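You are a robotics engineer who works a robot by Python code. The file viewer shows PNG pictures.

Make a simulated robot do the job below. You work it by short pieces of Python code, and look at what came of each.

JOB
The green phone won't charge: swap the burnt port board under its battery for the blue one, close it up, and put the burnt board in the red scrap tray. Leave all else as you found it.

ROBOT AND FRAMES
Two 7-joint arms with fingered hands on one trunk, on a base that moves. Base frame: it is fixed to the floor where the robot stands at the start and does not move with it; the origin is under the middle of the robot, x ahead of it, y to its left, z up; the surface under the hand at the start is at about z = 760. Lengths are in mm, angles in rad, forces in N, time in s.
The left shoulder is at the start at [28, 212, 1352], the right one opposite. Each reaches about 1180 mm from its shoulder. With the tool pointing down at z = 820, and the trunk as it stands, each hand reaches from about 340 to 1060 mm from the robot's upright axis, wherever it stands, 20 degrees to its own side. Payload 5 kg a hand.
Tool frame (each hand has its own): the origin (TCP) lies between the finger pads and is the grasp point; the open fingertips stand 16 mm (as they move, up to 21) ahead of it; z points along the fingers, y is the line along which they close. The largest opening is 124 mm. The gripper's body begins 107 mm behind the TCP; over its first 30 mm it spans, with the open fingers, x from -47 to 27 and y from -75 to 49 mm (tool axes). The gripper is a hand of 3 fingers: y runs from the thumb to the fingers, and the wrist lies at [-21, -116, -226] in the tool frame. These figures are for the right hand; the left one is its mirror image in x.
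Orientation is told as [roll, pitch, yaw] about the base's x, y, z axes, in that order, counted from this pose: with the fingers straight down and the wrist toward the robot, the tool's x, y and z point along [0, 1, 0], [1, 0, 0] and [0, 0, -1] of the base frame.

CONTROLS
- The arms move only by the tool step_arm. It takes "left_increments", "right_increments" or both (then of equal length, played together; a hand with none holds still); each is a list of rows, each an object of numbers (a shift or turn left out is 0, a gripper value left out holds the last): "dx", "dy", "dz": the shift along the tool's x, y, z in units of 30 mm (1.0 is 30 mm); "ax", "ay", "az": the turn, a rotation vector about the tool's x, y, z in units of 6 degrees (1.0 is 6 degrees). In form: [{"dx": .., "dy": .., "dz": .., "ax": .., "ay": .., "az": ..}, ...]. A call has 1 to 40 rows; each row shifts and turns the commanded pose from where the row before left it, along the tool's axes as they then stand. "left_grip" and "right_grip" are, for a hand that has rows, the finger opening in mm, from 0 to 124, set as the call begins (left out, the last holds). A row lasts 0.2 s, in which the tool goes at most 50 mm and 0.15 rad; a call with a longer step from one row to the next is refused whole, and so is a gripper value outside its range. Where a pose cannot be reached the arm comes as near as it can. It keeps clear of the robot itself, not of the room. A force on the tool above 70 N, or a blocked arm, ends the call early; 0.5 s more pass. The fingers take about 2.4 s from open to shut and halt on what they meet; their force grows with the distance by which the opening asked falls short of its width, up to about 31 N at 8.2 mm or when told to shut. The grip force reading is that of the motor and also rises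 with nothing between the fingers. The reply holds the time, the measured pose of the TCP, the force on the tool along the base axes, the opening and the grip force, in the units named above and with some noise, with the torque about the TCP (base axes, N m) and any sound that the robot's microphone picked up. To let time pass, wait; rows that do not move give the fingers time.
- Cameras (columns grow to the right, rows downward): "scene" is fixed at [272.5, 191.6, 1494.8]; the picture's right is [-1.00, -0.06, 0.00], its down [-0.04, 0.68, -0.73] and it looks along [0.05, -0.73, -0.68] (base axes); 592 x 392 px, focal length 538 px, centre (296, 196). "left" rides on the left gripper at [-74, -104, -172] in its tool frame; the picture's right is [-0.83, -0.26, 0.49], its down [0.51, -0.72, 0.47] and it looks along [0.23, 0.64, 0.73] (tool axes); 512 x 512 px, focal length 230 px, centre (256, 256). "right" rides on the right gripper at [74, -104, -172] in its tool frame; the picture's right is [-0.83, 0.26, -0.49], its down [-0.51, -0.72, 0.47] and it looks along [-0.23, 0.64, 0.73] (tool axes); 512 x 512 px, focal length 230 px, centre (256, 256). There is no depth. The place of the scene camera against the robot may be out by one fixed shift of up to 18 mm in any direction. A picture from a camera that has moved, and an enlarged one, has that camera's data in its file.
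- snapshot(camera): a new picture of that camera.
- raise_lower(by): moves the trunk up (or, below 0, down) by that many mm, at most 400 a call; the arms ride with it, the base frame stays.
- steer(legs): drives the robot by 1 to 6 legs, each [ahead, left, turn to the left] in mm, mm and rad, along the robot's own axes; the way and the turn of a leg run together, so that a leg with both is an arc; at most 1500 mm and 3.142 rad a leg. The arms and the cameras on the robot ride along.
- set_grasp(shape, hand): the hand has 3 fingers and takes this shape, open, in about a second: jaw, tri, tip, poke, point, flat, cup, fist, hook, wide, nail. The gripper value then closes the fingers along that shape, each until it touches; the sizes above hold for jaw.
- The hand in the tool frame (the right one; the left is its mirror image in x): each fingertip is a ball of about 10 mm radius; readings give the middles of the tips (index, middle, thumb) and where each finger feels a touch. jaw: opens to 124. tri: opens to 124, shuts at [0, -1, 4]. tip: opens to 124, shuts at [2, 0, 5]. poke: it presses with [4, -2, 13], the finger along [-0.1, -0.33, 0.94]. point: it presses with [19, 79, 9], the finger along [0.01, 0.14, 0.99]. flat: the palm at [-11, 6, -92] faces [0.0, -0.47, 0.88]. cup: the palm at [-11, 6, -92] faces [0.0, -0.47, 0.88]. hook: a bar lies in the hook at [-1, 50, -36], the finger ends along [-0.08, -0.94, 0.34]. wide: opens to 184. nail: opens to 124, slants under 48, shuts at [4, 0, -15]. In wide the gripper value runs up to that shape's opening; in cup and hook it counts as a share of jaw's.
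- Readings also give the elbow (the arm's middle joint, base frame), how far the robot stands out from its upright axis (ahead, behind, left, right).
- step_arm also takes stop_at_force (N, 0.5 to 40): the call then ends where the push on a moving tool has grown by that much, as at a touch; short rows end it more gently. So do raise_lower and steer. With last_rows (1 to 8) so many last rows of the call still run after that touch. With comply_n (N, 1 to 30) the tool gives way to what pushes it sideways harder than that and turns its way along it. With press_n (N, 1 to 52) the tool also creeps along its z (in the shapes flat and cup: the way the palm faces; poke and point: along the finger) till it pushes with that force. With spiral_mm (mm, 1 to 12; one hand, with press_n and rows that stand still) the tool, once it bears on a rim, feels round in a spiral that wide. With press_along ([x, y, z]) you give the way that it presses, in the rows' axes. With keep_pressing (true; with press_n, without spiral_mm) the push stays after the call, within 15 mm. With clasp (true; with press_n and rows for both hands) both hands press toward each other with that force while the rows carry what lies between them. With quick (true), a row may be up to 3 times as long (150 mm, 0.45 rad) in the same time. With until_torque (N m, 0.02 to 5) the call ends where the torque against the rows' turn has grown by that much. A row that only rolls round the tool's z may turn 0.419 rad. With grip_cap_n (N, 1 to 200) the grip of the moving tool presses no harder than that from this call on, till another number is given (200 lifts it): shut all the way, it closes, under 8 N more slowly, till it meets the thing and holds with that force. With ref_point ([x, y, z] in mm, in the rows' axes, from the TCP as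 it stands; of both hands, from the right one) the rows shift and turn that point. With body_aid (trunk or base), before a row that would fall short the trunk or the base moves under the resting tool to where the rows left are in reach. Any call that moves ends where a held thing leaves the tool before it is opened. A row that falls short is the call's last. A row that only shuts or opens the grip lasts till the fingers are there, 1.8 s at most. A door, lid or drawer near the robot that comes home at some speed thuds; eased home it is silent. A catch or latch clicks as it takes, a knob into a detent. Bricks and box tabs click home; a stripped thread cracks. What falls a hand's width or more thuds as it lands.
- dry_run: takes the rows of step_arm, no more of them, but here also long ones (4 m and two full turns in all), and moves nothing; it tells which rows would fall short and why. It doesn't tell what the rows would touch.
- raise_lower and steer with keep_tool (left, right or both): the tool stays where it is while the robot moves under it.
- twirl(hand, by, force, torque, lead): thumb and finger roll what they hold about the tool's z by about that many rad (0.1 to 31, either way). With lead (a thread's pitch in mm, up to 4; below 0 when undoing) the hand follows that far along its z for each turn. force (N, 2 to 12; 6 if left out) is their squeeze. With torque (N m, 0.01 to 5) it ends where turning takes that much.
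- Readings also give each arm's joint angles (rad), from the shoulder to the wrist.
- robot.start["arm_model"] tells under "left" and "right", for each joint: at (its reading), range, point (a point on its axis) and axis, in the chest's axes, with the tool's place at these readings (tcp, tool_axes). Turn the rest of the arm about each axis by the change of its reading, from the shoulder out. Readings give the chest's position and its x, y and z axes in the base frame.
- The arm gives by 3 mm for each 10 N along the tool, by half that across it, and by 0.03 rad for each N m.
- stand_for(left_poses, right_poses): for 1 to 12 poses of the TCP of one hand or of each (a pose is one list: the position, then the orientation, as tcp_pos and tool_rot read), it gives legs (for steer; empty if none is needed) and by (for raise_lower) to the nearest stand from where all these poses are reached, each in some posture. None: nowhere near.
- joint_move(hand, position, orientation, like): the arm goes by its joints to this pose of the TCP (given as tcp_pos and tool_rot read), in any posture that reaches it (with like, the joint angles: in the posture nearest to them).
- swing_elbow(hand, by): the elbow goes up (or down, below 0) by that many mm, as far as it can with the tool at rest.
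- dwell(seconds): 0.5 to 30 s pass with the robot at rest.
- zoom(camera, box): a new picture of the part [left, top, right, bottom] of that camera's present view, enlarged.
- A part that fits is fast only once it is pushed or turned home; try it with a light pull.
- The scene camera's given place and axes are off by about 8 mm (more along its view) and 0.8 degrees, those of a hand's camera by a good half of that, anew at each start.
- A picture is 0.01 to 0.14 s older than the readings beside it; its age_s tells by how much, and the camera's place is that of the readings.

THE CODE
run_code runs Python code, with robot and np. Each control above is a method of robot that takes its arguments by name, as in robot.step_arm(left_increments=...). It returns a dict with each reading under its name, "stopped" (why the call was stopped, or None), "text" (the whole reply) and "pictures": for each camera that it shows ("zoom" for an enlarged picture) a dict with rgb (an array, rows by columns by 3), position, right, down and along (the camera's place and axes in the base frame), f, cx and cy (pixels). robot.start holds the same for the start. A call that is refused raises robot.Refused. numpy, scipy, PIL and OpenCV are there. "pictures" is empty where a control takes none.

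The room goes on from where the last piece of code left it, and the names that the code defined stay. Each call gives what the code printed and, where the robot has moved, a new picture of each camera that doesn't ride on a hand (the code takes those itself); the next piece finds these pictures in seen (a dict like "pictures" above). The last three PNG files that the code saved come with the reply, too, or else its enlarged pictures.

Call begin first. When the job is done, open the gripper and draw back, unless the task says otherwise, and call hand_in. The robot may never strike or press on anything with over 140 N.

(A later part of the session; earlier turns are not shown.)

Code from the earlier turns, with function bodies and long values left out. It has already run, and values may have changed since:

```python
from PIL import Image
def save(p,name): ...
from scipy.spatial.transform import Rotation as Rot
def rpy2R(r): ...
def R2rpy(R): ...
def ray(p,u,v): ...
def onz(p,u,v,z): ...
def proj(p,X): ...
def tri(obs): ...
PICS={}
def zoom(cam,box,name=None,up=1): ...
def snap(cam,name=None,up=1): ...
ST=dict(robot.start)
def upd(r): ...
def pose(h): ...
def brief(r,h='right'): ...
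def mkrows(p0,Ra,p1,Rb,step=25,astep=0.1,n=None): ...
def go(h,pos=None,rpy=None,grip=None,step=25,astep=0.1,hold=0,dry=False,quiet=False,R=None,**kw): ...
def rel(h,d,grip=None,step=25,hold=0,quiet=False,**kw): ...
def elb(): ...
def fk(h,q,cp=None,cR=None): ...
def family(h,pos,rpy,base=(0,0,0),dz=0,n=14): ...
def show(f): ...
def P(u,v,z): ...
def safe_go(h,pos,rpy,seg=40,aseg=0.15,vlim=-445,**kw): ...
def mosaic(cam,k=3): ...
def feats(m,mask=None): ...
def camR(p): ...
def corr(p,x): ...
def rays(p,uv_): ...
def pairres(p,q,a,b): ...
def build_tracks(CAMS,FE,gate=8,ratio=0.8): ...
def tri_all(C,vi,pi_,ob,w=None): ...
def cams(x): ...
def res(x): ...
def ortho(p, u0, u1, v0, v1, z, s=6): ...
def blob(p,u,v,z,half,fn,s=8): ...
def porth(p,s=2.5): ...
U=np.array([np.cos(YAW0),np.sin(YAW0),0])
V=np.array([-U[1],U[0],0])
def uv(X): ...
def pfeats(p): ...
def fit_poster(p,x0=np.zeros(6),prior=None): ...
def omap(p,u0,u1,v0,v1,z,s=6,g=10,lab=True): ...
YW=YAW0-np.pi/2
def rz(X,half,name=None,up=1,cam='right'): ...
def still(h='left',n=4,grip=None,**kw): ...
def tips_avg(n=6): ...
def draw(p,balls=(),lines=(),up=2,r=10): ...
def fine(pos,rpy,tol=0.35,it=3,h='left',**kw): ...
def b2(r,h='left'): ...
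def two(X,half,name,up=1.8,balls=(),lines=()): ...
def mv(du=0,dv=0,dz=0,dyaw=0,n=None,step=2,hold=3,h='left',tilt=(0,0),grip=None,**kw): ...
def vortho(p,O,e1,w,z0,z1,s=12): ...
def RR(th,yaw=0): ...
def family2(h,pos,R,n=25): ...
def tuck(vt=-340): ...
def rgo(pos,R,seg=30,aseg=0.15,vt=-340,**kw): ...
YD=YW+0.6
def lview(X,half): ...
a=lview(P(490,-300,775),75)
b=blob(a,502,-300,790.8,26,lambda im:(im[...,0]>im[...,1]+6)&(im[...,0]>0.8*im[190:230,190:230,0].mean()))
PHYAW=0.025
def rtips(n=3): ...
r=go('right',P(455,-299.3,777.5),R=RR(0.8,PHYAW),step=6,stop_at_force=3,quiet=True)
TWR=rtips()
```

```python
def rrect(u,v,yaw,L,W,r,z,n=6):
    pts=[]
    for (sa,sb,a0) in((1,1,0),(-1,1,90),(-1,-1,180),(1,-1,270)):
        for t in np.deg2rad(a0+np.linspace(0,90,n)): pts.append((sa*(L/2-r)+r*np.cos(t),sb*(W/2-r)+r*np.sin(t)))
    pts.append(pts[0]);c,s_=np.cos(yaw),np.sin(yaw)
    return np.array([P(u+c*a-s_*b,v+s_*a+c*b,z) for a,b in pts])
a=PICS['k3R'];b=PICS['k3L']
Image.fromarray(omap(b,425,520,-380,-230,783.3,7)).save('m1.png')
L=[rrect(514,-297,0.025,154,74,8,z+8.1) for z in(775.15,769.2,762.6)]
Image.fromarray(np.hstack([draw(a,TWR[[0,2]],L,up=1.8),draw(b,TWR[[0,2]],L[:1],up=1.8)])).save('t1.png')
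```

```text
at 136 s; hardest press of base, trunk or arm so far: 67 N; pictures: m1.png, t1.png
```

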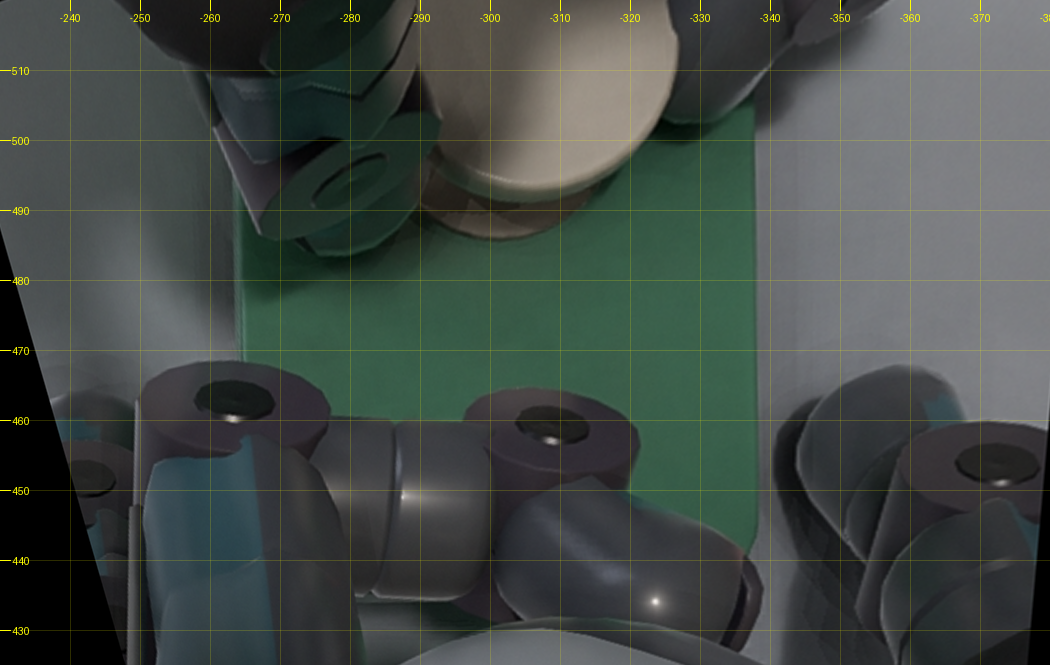

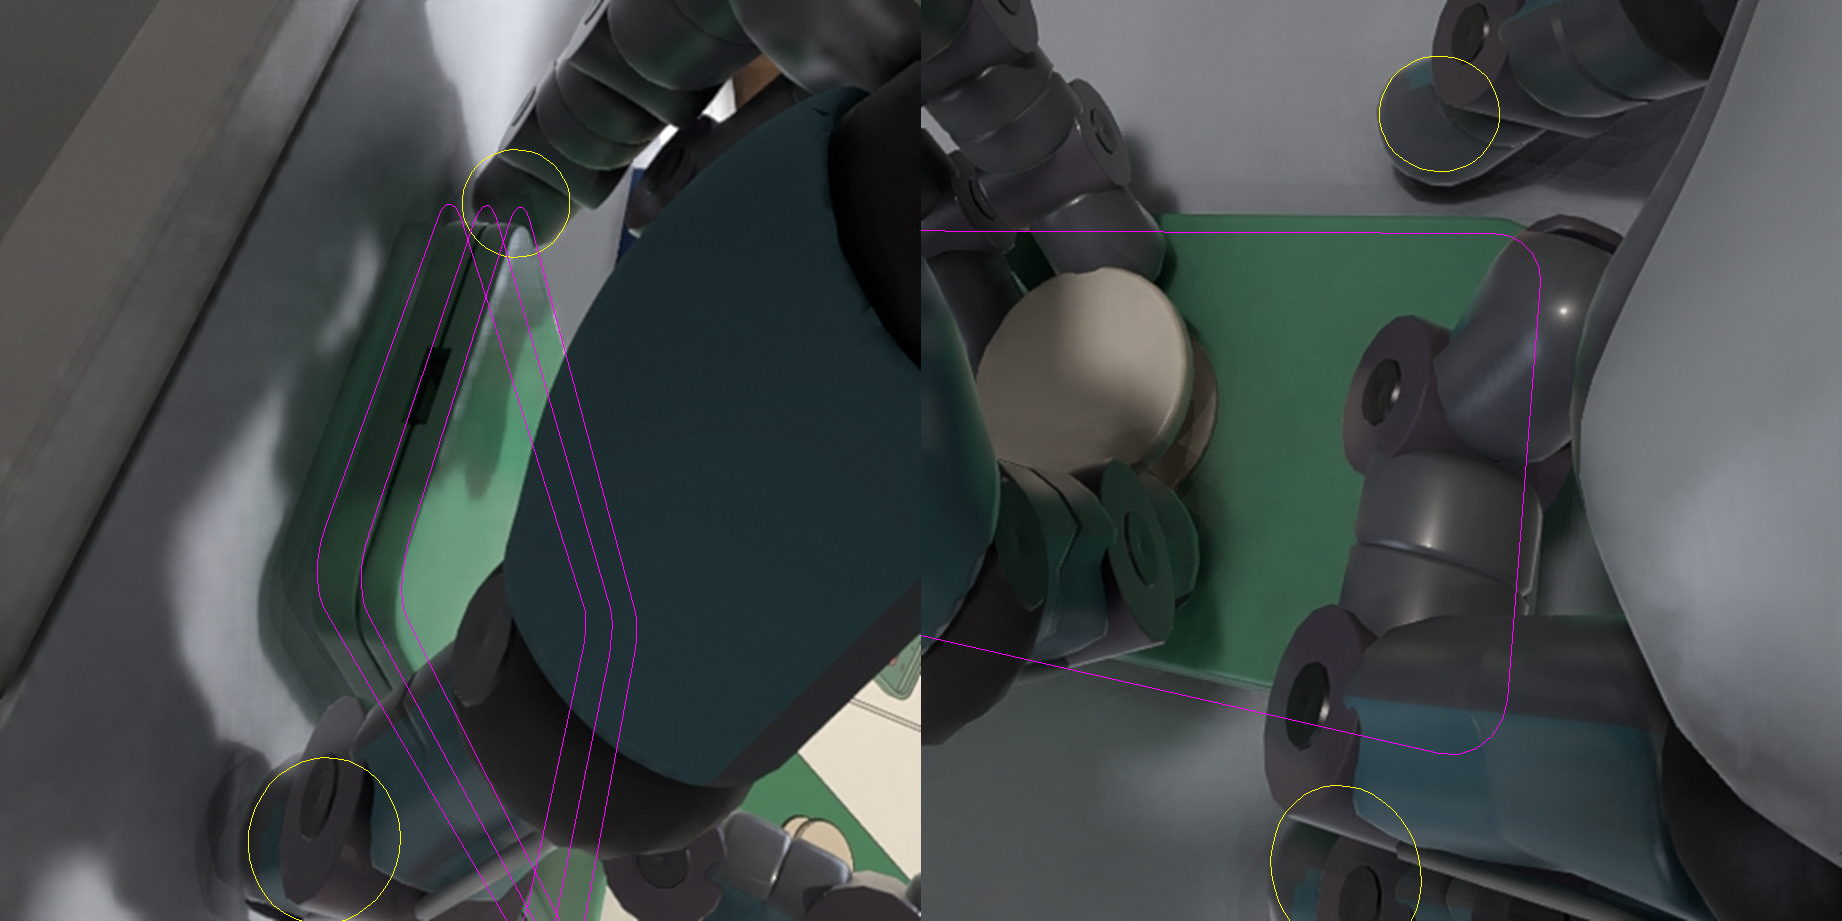

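```python
r=mv(dz=2.5,step=1)
r=mv(du=11,dv=0.5,h='right',step=3,stop_at_force=3)
TWR=rtips()
r=still('right',n=8,grip=0,grip_cap_n=20);b2(r,'right')
r=upd(robot.dwell(seconds=1));b2(r,'right');b2(r,'left');print(r.get('right_touch'))
TWR=rtips()
two(P(465,-300,778),70,'k3');
```

```text
t 137.6 stop None | uvz [ 502.5 -297.   802.9] rot [ 0.001 -0.001  0.596] Fuvz [ 0.5 -0.1 -1.5] mean Tuvz [0.02 0.02 0.  ] gap 25.6 gf 31.0
   > left_touch: [[-10.8, 20.0, 3.5], [8.3, 16.1, 4.2], [-2.4, -18.4, 4.3]]
t 139.2 stop None | uvz [ 466.4 -299.8  777.8] rot [-0.801  0.003  3.163] Fuvz [0.1 0.1 0.1] mean Tuvz [-0.01 -0.   -0.01] gap 97.1 gf 0.0
   > left_touch: [[-10.6, 19.4, 3.8], [9.1, 15.5, 4.1], [-3.0, -18.0, 3.7]]
   > right joints allow a turn about the tool's z of: [0.873, -1.222]
right tips [array([ 468.5, -243. ,  774. ]), array([ 434.4, -304.1,  826.6]), array([ 470.9, -359.1,  775.6])]
t 143.9 stop None | uvz [ 466.5 -299.9  777.7] rot [-0.801  0.003  3.163] Fuvz [ 0.1 -0.2  0. ] mean Tuvz [ 0.03 -0.01 -0.01] gap 66.3 gf 20.7
   > left_touch: [[-11.1, 19.0, 3.7], [9.7, 16.6, 4.9], [-2.1, -19.2, 4.5]]
   > right_touch: [[-0.2, 35.0, 5.4], -, [-0.5, -38.6, 4.1]]
   > right joints allow a turn about the tool's z of: [0.873, -1.222]
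t 144.9 stop None | uvz [ 466.5 -299.9  777.7] rot [-0.801  0.003  3.163] Fuvz [ 0.2 -0.3 -0. ] mean Tuvz [0. 0. 0.] gap 66.3 gf 20.4
   > left_touch: [[-11.0, 19.3, 3.9], [9.8, 17.1, 4.0], [-2.3, -19.0, 3.9]]
   > right_touch: [[0.9, 35.4, 5.2], -, [0.1, -38.3, 3.5]]
t 144.9 stop None | uvz [ 502.5 -297.   803. ] rot [ 0.001 -0.001  0.596] Fuvz [-0.5  0.1 -1.5] mean Tuvz [-0.01  0.03 -0.02] gap 25.6 gf 31.2
   > left_touch: [[-11.0, 19.3, 3.9], [9.8, 17.1, 4.0], [-2.3, -19.0, 3.9]]
   > right_touch: [[0.9, 35.4, 5.2], -, [0.1, -38.3, 3.5]]
[[0.9, 35.4, 5.2], None, [0.1, -38.3, 3.5]]
right tips [array([ 468.8, -258.5,  774.2]), array([ 424.8, -303.5,  836.3]), array([ 470.2, -347. ,  774.9])]
at 146 s; hardest press of base, trunk or arm so far: 67 N; pictures: scene, k3.png
```

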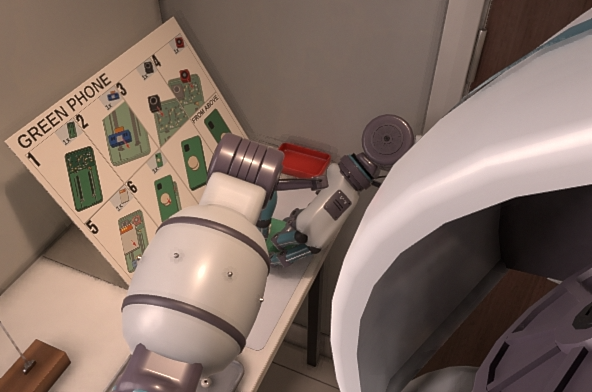

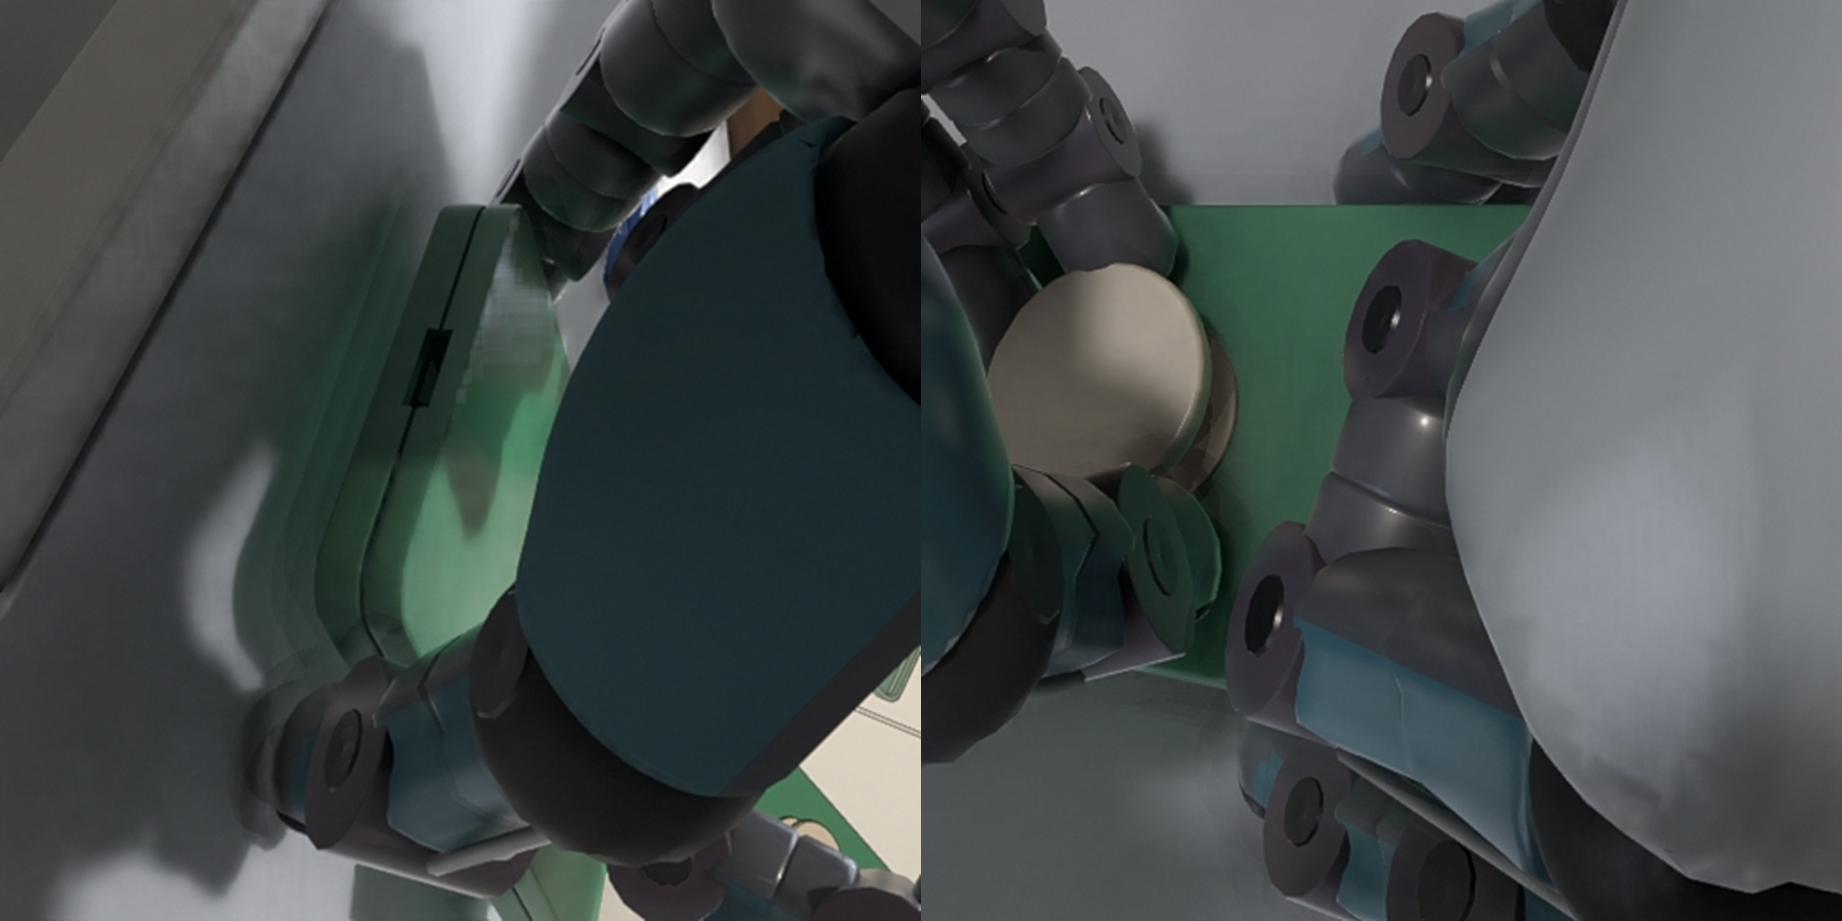

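```python
def b3(r):
    FL=np.array(r.get('left_mean force',r['left_ft_force']));FR=np.array(r.get('right_mean force',r['right_ft_force']));TL=np.array(r['left_ft_torque'])
    extra=[l for l in r['text'].split('\n') if any(w in l for w in('sound','click','thud','leant','crack','stopped','slid','left the'))]
    print('L',uv(np.array(r['left_tcp_pos'])),'F',uv(FL),'T',np.round([TL@U,TL@V,TL[2]],2),'gap',r['left_finger_gap'],'| R',uv(np.array(r['right_tcp_pos'])),'F',uv(FR),'gap',r['right_finger_gap'],extra)
    return FL
def step(du=0,dv=0,dz=0,h='left',n=2,hold=3,dyaw=0,tilt=(0,0),grip=None,**kw):
    p0,Ra=pose(h);d=U*du+V*dv+np.array([0,0,dz])
    Rb=Rot.from_rotvec(U*tilt[0]+V*tilt[1]+np.array([0,0,dyaw])).as_matrix()@Ra
    a={h+'_increments':mkrows(p0,Ra,p0+d,Rb,n=n)+[dict(dx=0)]*hold}
    if grip is not None:a[h+'_grip']=grip
    return upd(robot.step_arm(**a,**kw))
Fp=0
for i in range(6):
    r=step(dz=1.2);F=b3(r)
    if F[2]<-12 or (Fp<-3.5 and F[2]>Fp+2): break
    Fp=F[2]
print(r['text'])
two(P(465,-300,778),70,'k4');
```

```text
L [ 501.7 -296.7  802.8] F [-0.6 -0.1 -1.8] T [ 0.05  0.01 -0.1 ] gap 26.1 | R [ 466.6 -299.8  777.8] F [0.9 0.2 0.2] gap 65.4 []
L [ 502.3 -297.3  803.5] F [-0.9  0.5 -2.8] T [-0.02 -0.03 -0.16] gap 26.1 | R [ 466.5 -299.8  778.1] F [ 0.8 -0.1  1.4] gap 65.3 []
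L [ 502.  -297.1  805.1] F [-1.9 -0.5 -3.5] T [ 0.    0.   -0.07] gap 26.2 | R [ 466.7 -299.8  778.2] F [2.  0.3 2. ] gap 65.5 []
L [ 502.2 -297.7  810.2] F [-0.9  1.5  5. ] T [ 0.09  0.25 -0.06] gap 26.8 | R [ 465.4 -300.5  776.8] F [ 1.6 -1.3 -0.1] gap 59.3 []
L [ 502.2 -297.5  811.1] F [0.3 2.4 4.8] T [ 0.12  0.25 -0.14] gap 26.8 | R [ 465.6 -300.7  777. ] F [ 1.1 -2.6 -0.4] gap 57.7 []
L [ 501.5 -297.8  813. ] F [-0.1  2.1  4.7] T [ 0.06  0.28 -0.06] gap 25.9 | R [ 465.5 -300.8  777. ] F [ 0.9 -2.4 -0. ] gap 56.5 []
time: 153.0
left_tcp_pos: [372.2, -449.1, 813.0]
left_tool_rot: [-0.005, 0.003, -1.311]
left_ft_force: [0.3, 1.8, 4.2]
left_mean force: [0.59, 2.06, 4.71]
left_ft_torque: [0.15, 0.24, -0.06]
left_finger_gap: 25.9
left_grasp_force: 31.0
left_shape: tri
left_fingertips: [[-12.1, 24.6, 4.6], [11.6, 21.8, 5.8], [-0.3, -24.9, 3.0]]
left_touch: [[-12.0, 19.8, 6.2], [8.9, 16.0, 1.9], [-2.3, -19.9, 4.8]]
left_joint angles: [0.747, 0.354, -0.995, 1.847, 0.349, -1.23, 0.482]
left_elbow: [432.3, 97.4, 965.5]
right_tcp_pos: [337.3, -439.8, 777.0]
right_tool_rot: [-0.803, 0.008, 1.249]
right_ft_force: [-0.1, -2.5, 0.2]
right_mean force: [0.04, -2.53, -0.01]
right_ft_torque: [-0.13, -0.03, 0.01]
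right_finger_gap: 56.5
right_grasp_force: 19.7
right_shape: tip
right_fingertips: [[1.9, 33.2, 3.7], [-13.0, -2.9, -70.9], [1.0, -41.5, 2.9]]
right_touch: [[-0.6, 35.1, -6.7], -, [-0.4, -40.1, -6.2]]
right_joint angles: [0.14, 0.293, -0.077, 1.908, 1.129, -1.26, -2.119]
right_elbow: [-206.7, -266.3, 894.1]
left joints allow a turn about the tool's z of: [3.665, -1.92]
trunk travel left (down, up): [-535.0, 28.0]
robot x, y, heading: [0.3, 10.3, -0.706]
stands out: [653.0, 260.0, 435.0, 427.0]
chest position: [5.4, 5.0, 1357.7]
chest axes: [[0.7388, -0.6331, -0.2308], [0.6507, 0.7593, 0.0], [0.1753, -0.1502, 0.973]]
hardest press of base, trunk or arm so far: 67 N
at 153 s; hardest press of base, trunk or arm so far: 67 N; pictures: scene, k4.png
```

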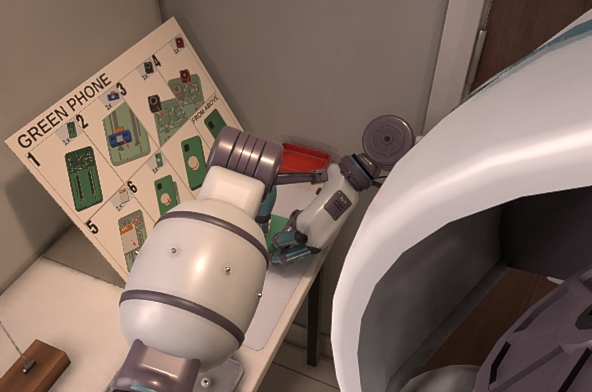

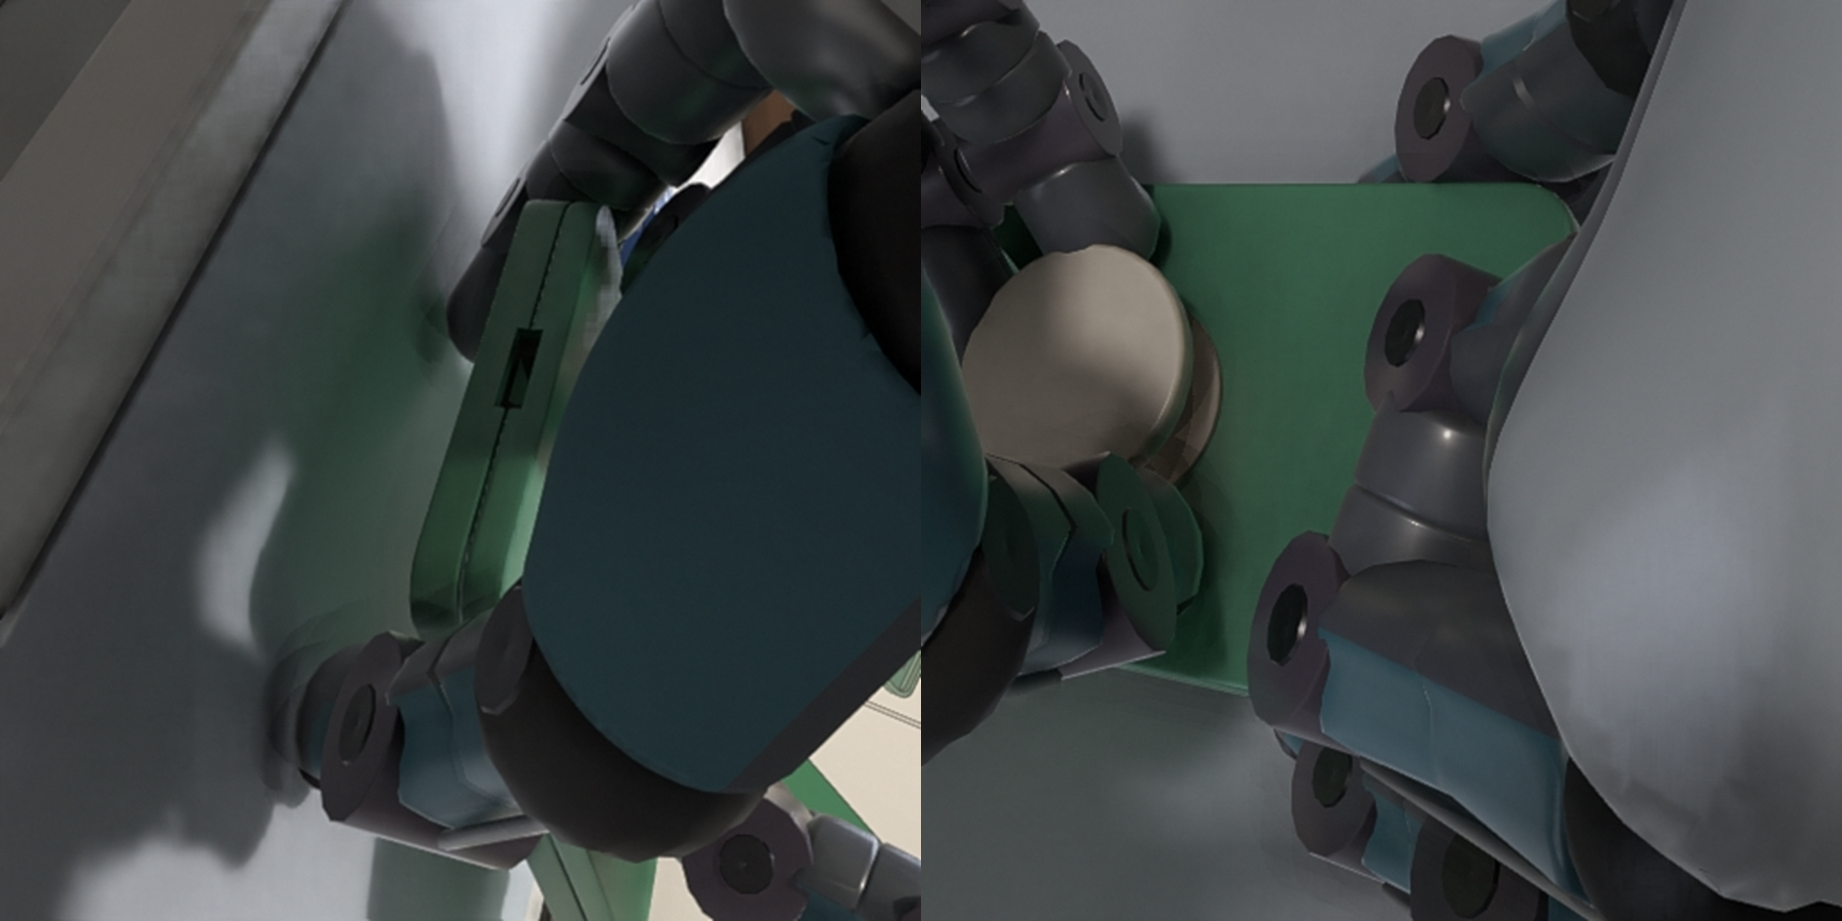

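```python
r=still('right',n=8,grip=92);b3(r)
r=upd(robot.dwell(seconds=0.5));b3(r)
r=step(dz=798.3-ST['left_tcp_pos'][2],n=10,stop_at_force=3);b3(r)
TWR=rtips()
a,b=two(P(465,-300,778),70,'k4')
dzl=ST['left_tcp_pos'][2]-791.7
L=[rrect(514,-300.5,0.005,154,74,8,z+dzl) for z in(775.15,769.2,762.6)]
Image.fromarray(np.hstack([draw(a,TWR[[0,2]],L,up=1.8),draw(b,TWR[[0,2]],L[:1],up=1.8)])).save('t1.png');print(dzl)
```

```text
L [ 502.3 -298.2  808.7] F [-0.   0.2 -0.1] T [0.02 0.02 0.01] gap 25.7 | R [ 466.1 -299.1  777.4] F [ 0.1 -0.6 -0.7] gap 92.0 []
L [ 502.3 -298.2  808.7] F [-0.1 -0.2 -1.6] T [ 0.02  0.02 -0.03] gap 25.7 | R [ 466.1 -299.1  777.3] F [-0.1 -0.3  0.1] gap 92.0 []
L [ 502.7 -297.5  799.7] F [ 0.1  0.3 -1.8] T [0.02 0.02 0.03] gap 25.7 | R [ 466.1 -299.1  777.3] F [ 0.3 -0.2  0.2] gap 92.0 []
right tips [array([ 468.2, -242.5,  773. ]), array([ 434.6, -303.1,  825.6]), array([ 468.4, -355.7,  775.6])]
8.0
at 161 s; hardest press of base, trunk or arm so far: 67 N; pictures: scene, k4.png, t1.png
```

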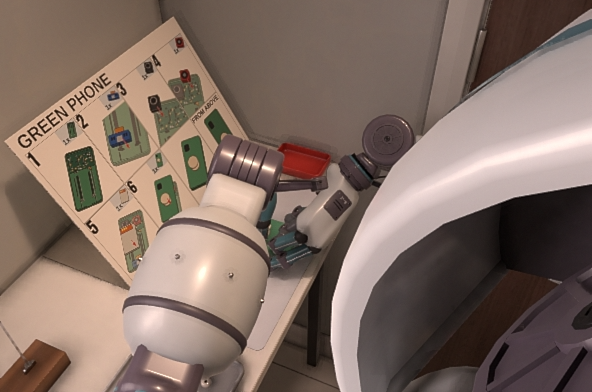

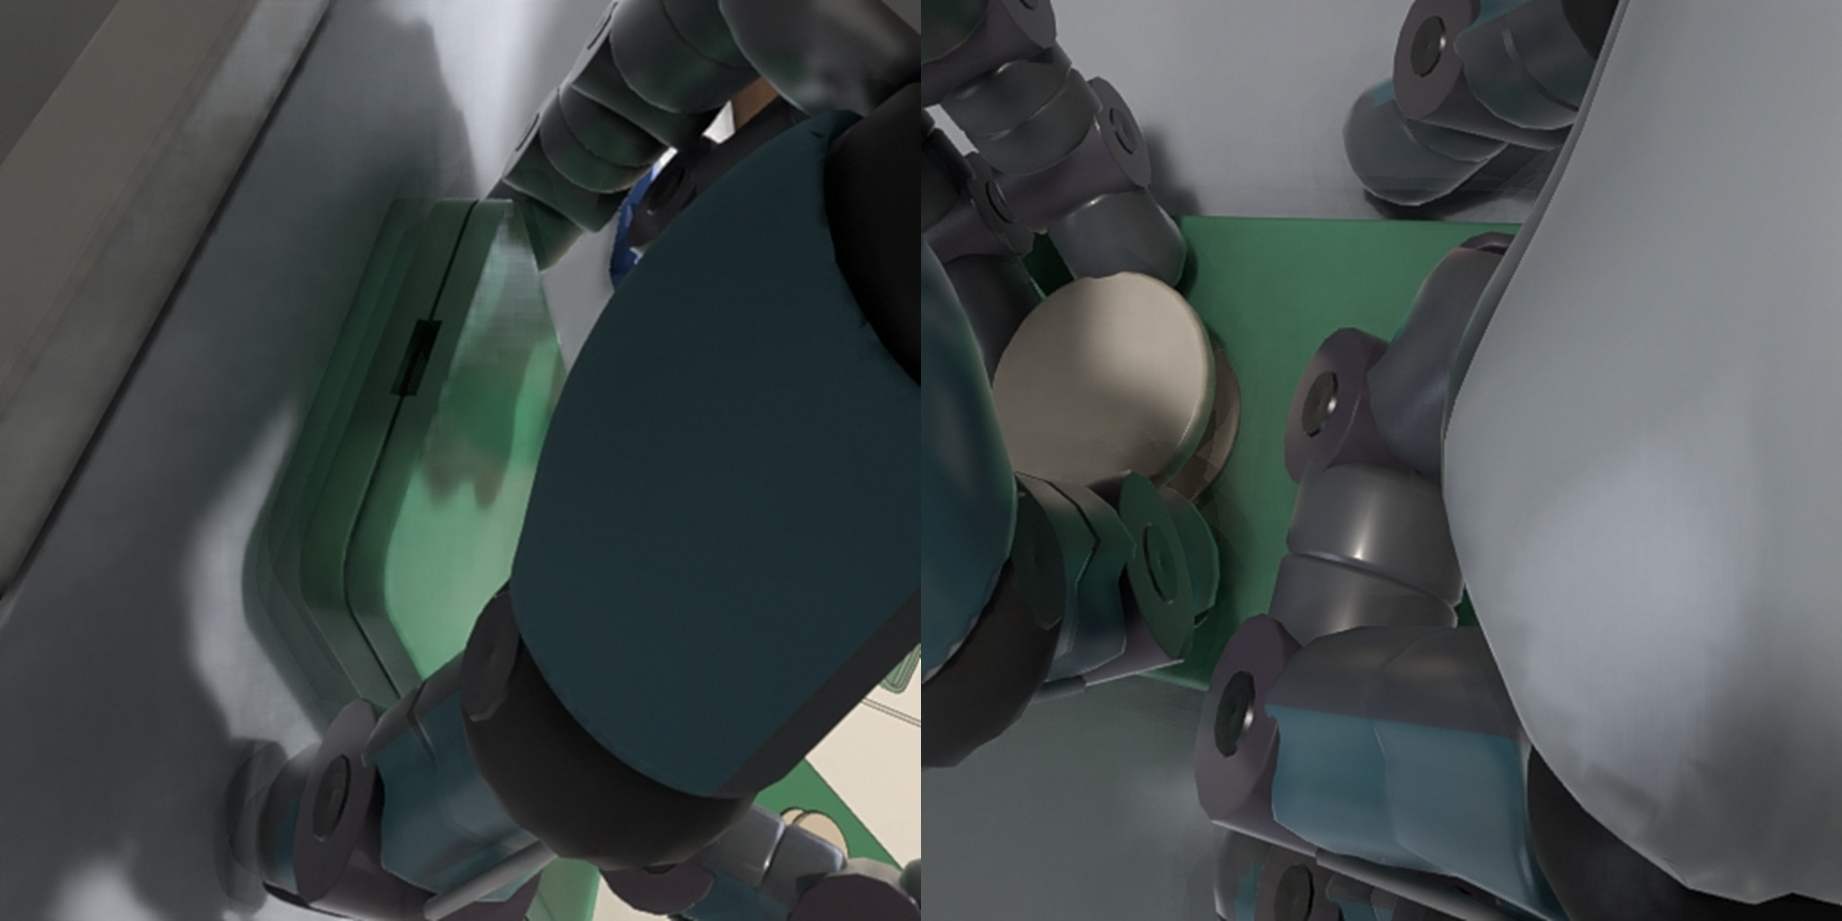

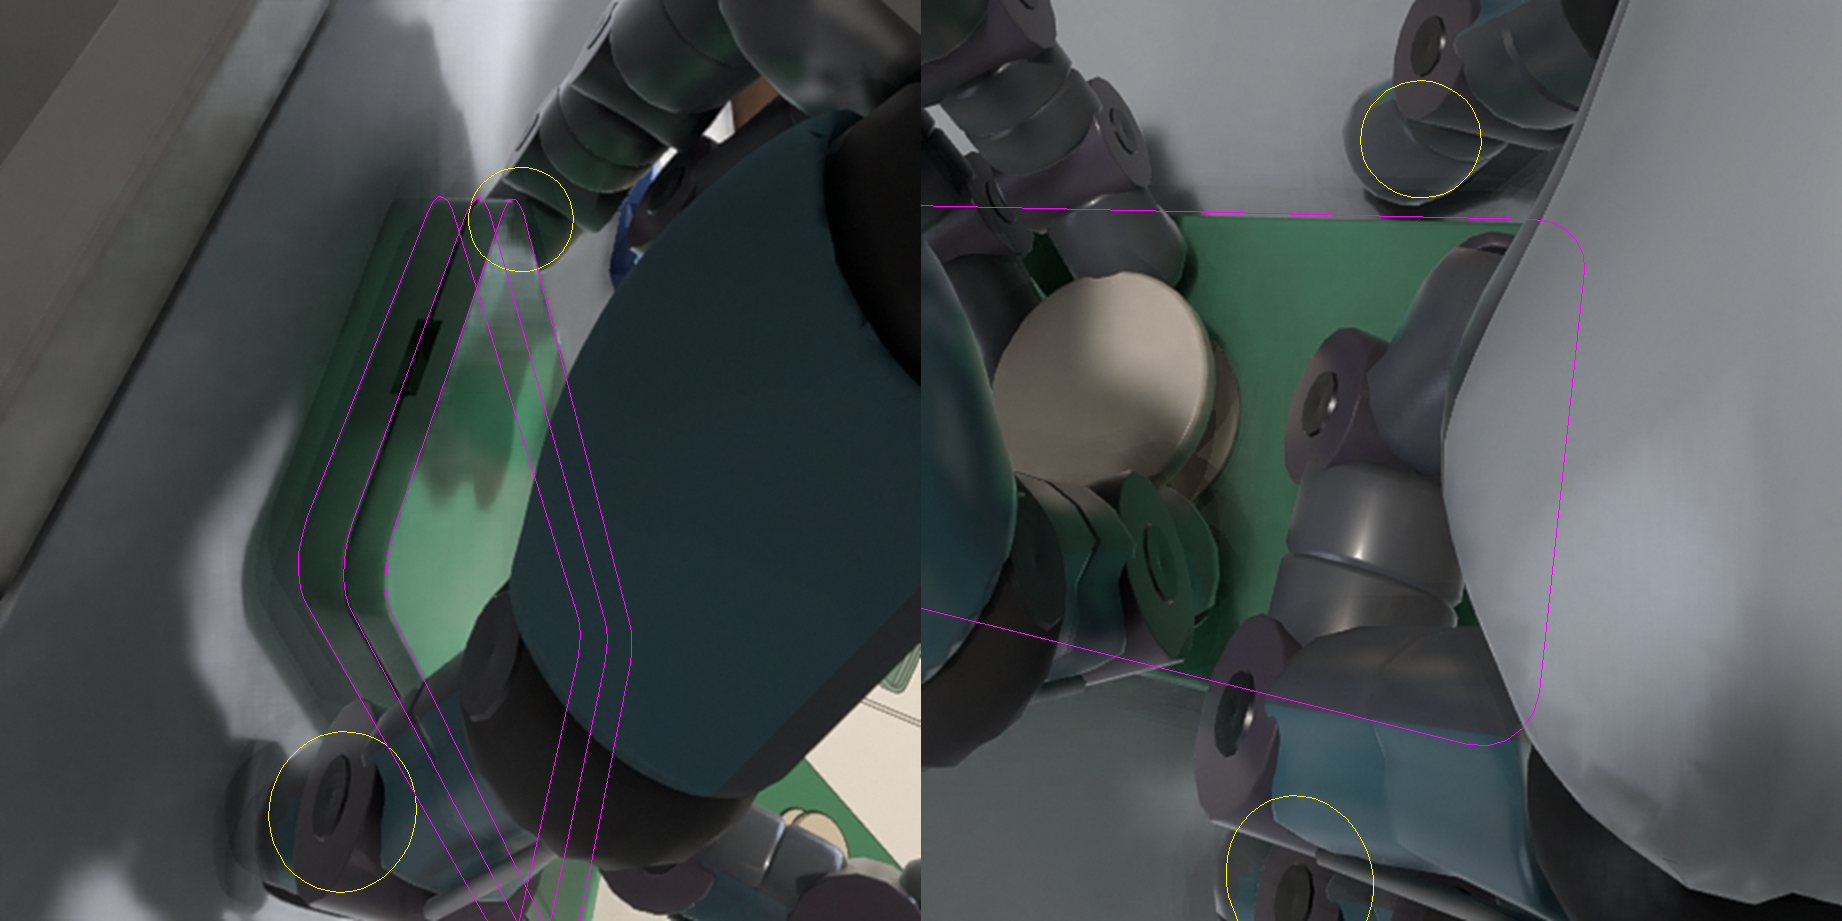

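```python
r=step(dz=-2.2,n=3);b3(r)
r=still('right',n=8,grip=0,grip_cap_n=20);b3(r);print(r.get('right_touch'))
TWR=rtips();print('seam',ST['left_tcp_pos'][2]-791.7+769.2)
Fp=0;g0=ST['right_finger_gap']
for i in range(9):
    r=step(dz=1.2);F=b3(r);print('    ',r.get('right_touch'))
    if F[2]<-14 or (Fp<-3.0 and F[2]>Fp+1.5) or r['right_finger_gap']<g0-3: break
    Fp=F[2]
two(P(465,-300,778),70,'k4');
```

```text
L [ 502.9 -298.7  797.8] F [ 0.1 -0.3 -1.1] T [0.04 0.03 0.02] gap 26.0 | R [ 466.1 -299.1  777.3] F [0.3 0.  0.1] gap 92.0 []
L [ 502.7 -298.8  798.1] F [-0.2  0.1 -1.1] T [-0.02  0.02 -0.04] gap 26.0 | R [ 466.3 -299.   777.1] F [0.2 0.  0. ] gap 65.9 []
[[0.1, 35.0, 5.6], None, [-0.9, -38.5, 3.2]]
right tips [array([ 468.7, -258.2,  773. ]), array([ 424.4, -302.5,  836.2]), array([ 470.1, -345.8,  774.6])]
seam 775.6
L [ 501.4 -296.9  799.1] F [ 0.3 -0.8 -1.5] T [-0.05  0.   -0.02] gap 26.0 | R [ 466.  -298.8  777.3] F [-0.4  0.7  0.2] gap 65.8 []
     [[0.5, 35.2, 5.5], None, [0.0, -38.5, 2.4]]
L [ 501.5 -297.1  799.6] F [-0.1 -0.6 -2.4] T [-0.05  0.   -0.05] gap 26.0 | R [ 466.1 -299.   777.5] F [-0.1  0.8  0.7] gap 65.6 []
     [[-0.2, 34.4, 5.9], None, [0.6, -38.4, 3.1]]
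L [ 502.4 -296.9  800.2] F [-0.8  0.3 -4.8] T [ 0.01 -0.05 -0.07] gap 26.0 | R [ 466.2 -299.5  777.8] F [ 0.5 -0.6  2.5] gap 65.1 []
     [[-0.3, 33.4, 4.3], None, [-0.1, -39.4, 3.2]]
L [ 502.9 -298.3  803. ] F [-0.1  0.2 -6. ] T [-0.02 -0.12 -0.07] gap 25.9 | R [ 466.4 -299.   778.5] F [ 0.2 -0.1  4.6] gap 65.1 []
     [[-0.7, 35.6, 4.8], None, [0.2, -39.0, 3.5]]
L [ 502.1 -299.3  802.8] F [ 0.7 -1.1 -6.9] T [-0.02 -0.17 -0.05] gap 26.0 | R [ 466.3 -298.6  778.9] F [-0.2  1.3  5.3] gap 65.0 []
     [[-0.3, 35.2, 5.4], None, [0.2, -38.9, 2.5]]
L [ 502.1 -299.3  802.8] F [ 0.6 -0.7 -6.4] T [-0.07 -0.17 -0.04] gap 25.5 | R [ 466.3 -298.6  778.9] F [-0.2  1.2  5.1] gap 65.0 []
     [[0.4, 34.9, 4.8], None, [-0.3, -39.9, 2.9]]
L [ 503.  -298.2  804.4] F [-0.1 -0.8 -7.7] T [ 0.01 -0.18 -0.03] gap 25.4 | R [ 465.8 -298.5  779.7] F [0.  0.9 6. ] gap 65.0 []
     [[-0.5, 34.0, 5.1], None, [-1.2, -38.6, 2.9]]
L [ 502.3 -297.1  804.5] F [-0.3 -1.4 -8.9] T [ 0.03 -0.19 -0.04] gap 25.4 | R [ 466.  -298.4  780.1] F [0.2 1.8 7.3] gap 64.8 []
     [[-1.5, 35.3, 5.0], None, [-0.4, -39.5, 2.8]]
L [ 502.4 -297.7  805.8] F [ -0.4  -1.  -10.1] T [ 0.01 -0.24 -0.03] gap 25.4 | R [ 467.2 -299.8  781.9] F [0.5 0.8 7.7] gap 64.8 []
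     [[-0.8, 34.8, 4.4], None, [-0.3, -38.5, 2.7]]
at 177 s; hardest press of base, trunk or arm so far: 67 N; pictures: scene, k4.png
```

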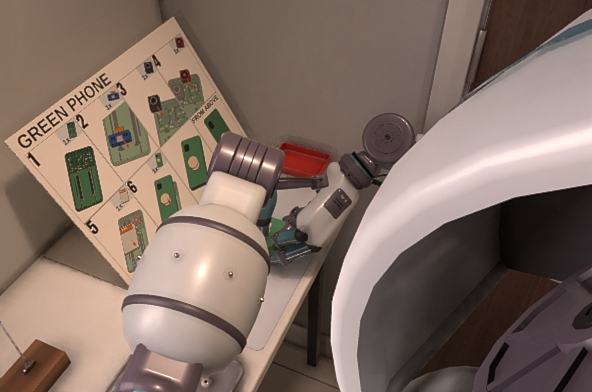

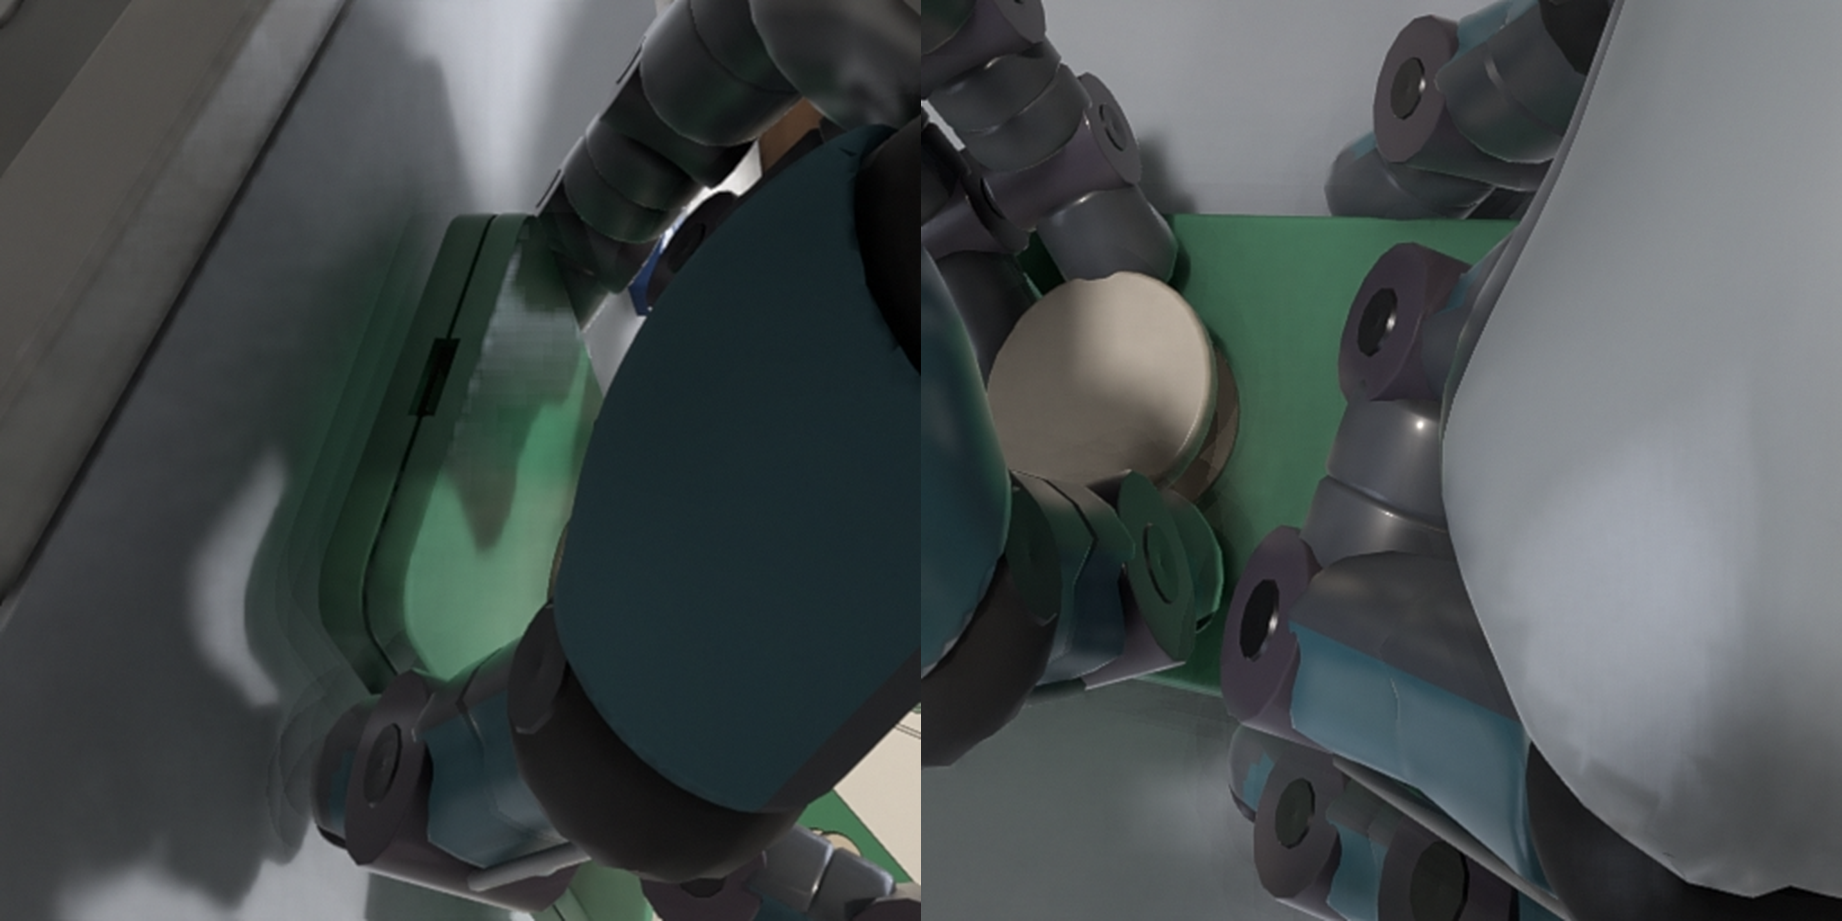

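```python
TWR=rtips();r=ST;b3(r)
a=rz(P(440,-305,778),42)
dzl=ST['left_tcp_pos'][2]-791.7
L=[rrect(514,-300.5,0.005,154,74,8,z+dzl) for z in(775.15,769.2,762.6)]
Image.fromarray(np.hstack([draw(a,up=1.8),draw(a,TWR[[0,2]],L,up=1.8)])).save('t1.png');print(dzl,ST['left_tool_rot'],ST['right_tool_rot'],ST['left_fingertips'],ST['left_touch'])
```

```text
right tips [array([ 470.6, -258.5,  779. ]), array([ 425.3, -303.2,  840.9]), array([ 470.8, -346.4,  779.5])]
L [ 502.4 -297.7  805.8] F [-0.5 -1.2 -9.9] T [ 0.   -0.22 -0.05] gap 25.4 | R [ 467.2 -299.8  781.9] F [0.2 0.9 7.9] gap 64.8 []
14.099999999999909 [0.002, -0.005, -1.315] [-0.802, 0.004, 1.252] [[-13.0, 23.9, 3.3], [11.7, 20.8, 3.4], [-1.5, -24.7, 3.9]] [[-10.2, 18.0, 2.1], [11.0, 16.3, 7.2], [-1.4, -18.4, 2.3]]
at 178 s; hardest press of base, trunk or arm so far: 67 N; pictures: scene, t1.png
```

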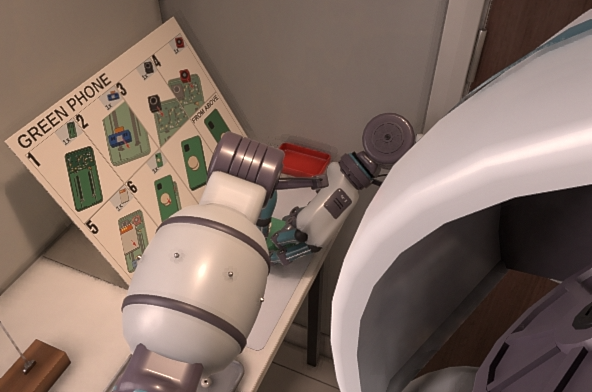

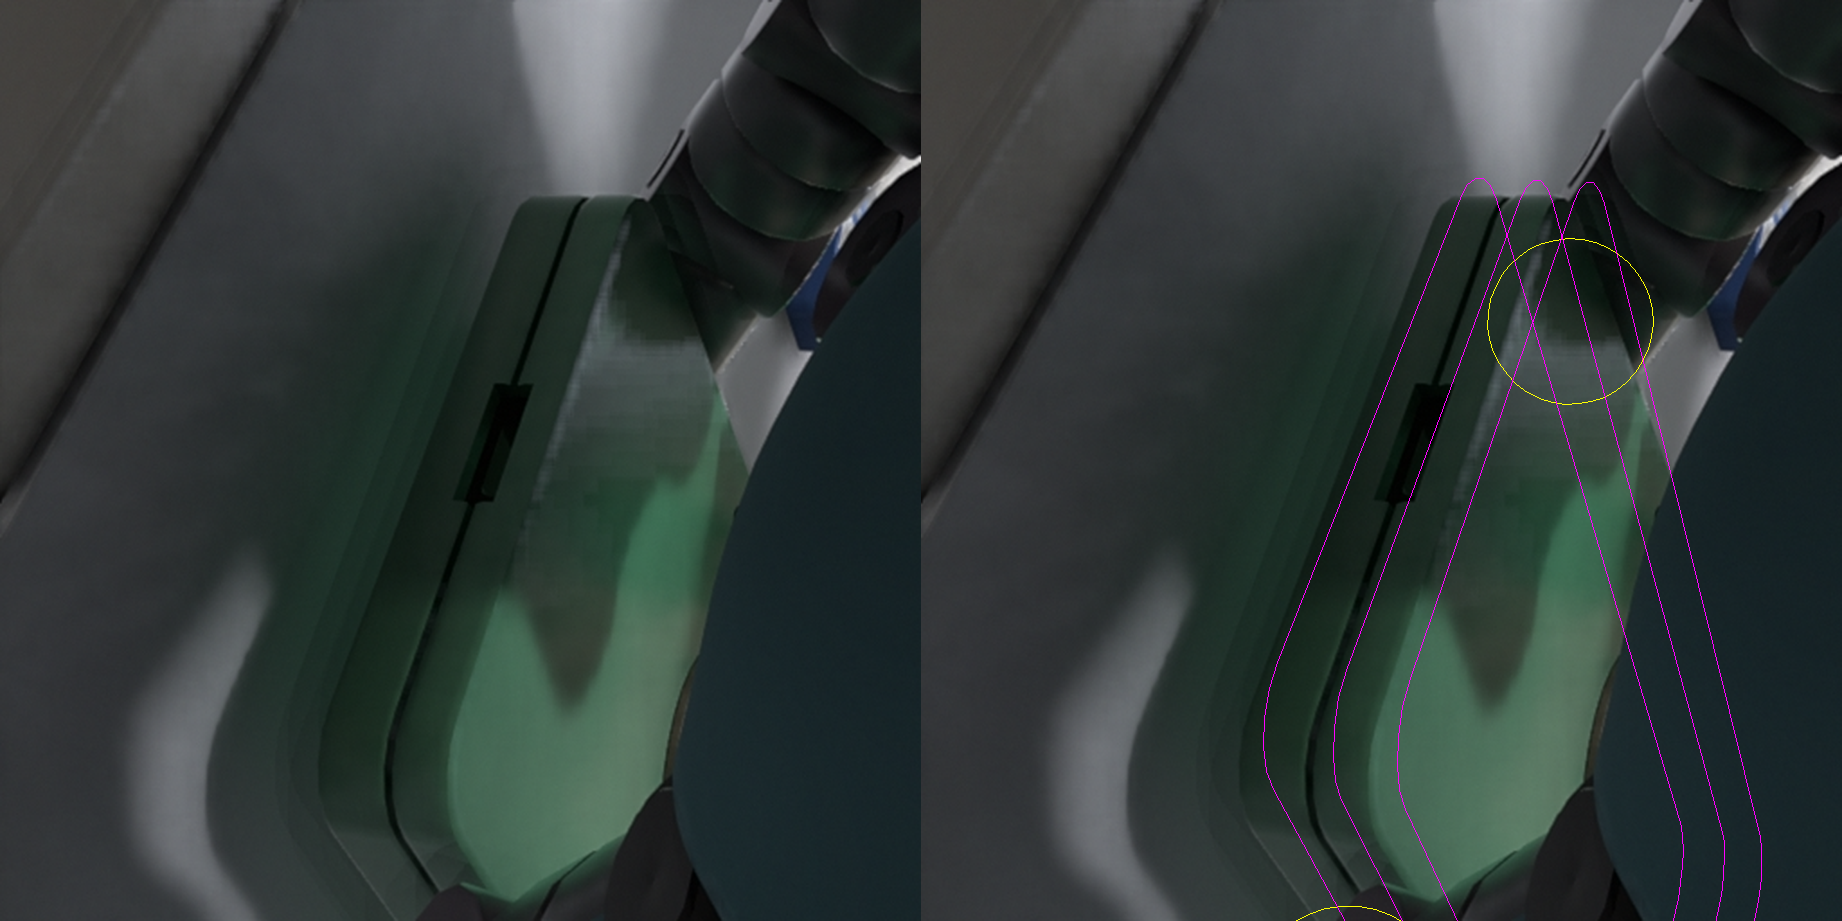

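```python
Fp=-9.9
for i in range(8):
    r=step(dz=1.2);F=b3(r);print('    ',r.get('right_touch'),r.get('left_touch'))
    if F[2]<-17 or (F[2]>Fp+1.5) or r['right_finger_gap']<g0-3: break
    Fp=F[2]
print([l for l in r['text'].split('\n') if not l.startswith(('left_','right_'))])
two(P(465,-300,778),70,'k4');
```

```text
L [ 503.6 -297.2  806.5] F [ -0.4  -0.6 -10.5] T [ 0.04 -0.25 -0.05] gap 25.0 | R [ 467.2 -299.9  782.3] F [0.8 1.1 9.2] gap 64.7 []
     [[0.1, 34.9, 5.6], None, [-1.1, -38.7, 2.6]] [[-9.7, 18.4, 3.0], [12.2, 16.5, 6.8], [-1.9, -18.1, 2.8]]
L [ 502.7 -298.4  808.7] F [  0.2  -1.  -11.1] T [ 0.04 -0.29 -0.04] gap 24.6 | R [ 466.4 -299.8  780.2] F [-0.1  1.6 10. ] gap 64.7 []
     [[-1.0, 36.0, 4.7], None, [-0.8, -39.1, 3.2]] [[-10.3, 18.3, 3.4], [12.9, 16.1, 8.3], [-2.6, -17.9, 2.8]]
L [ 502.7 -298.6  809.2] F [ -0.4  -1.4 -11.7] T [ 0.05 -0.28 -0.05] gap 24.6 | R [ 466.4 -299.9  780.4] F [ 0.3  1.2 10. ] gap 64.7 []
     [[-1.3, 36.1, 5.4], None, [-1.3, -39.4, 3.1]] [[-9.9, 18.1, 2.8], [11.8, 15.6, 8.4], [-1.7, -17.8, 3.1]]
L [ 502.1 -297.   812.6] F [ 0.1 -0.1 -0.2] T [-0.05 -0.02 -0.01] gap 24.6 | R [ 465.9 -300.1  778.5] F [-0.8  0.   1.8] gap 64.6 []
     [[0.4, 34.7, 4.6], None, [2.4, -41.7, 4.3]] [[-10.9, 18.7, 4.6], [11.2, 16.2, 5.0], [-2.3, -19.2, 2.9]]
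['time: 183.2', "left joints allow a turn about the tool's z of: [3.665, -1.92]", 'trunk travel left (down, up): [-535.0, 28.0]', 'robot x, y, heading: [0.3, 10.3, -0.706]', 'stands out: [652.0, 260.0, 435.0, 427.0]', 'chest position: [5.4, 4.9, 1357.7]', 'chest axes: [[0.7388, -0.6331, -0.231], [0.6507, 0.7593, 0.0001], [0.1754, -0.1503, 0.973]]', 'heard: pop', 'hardest press of base, trunk or arm so far: 67 N']
at 183 s; hardest press of base, trunk or arm so far: 67 N; pictures: scene, k4.png
```

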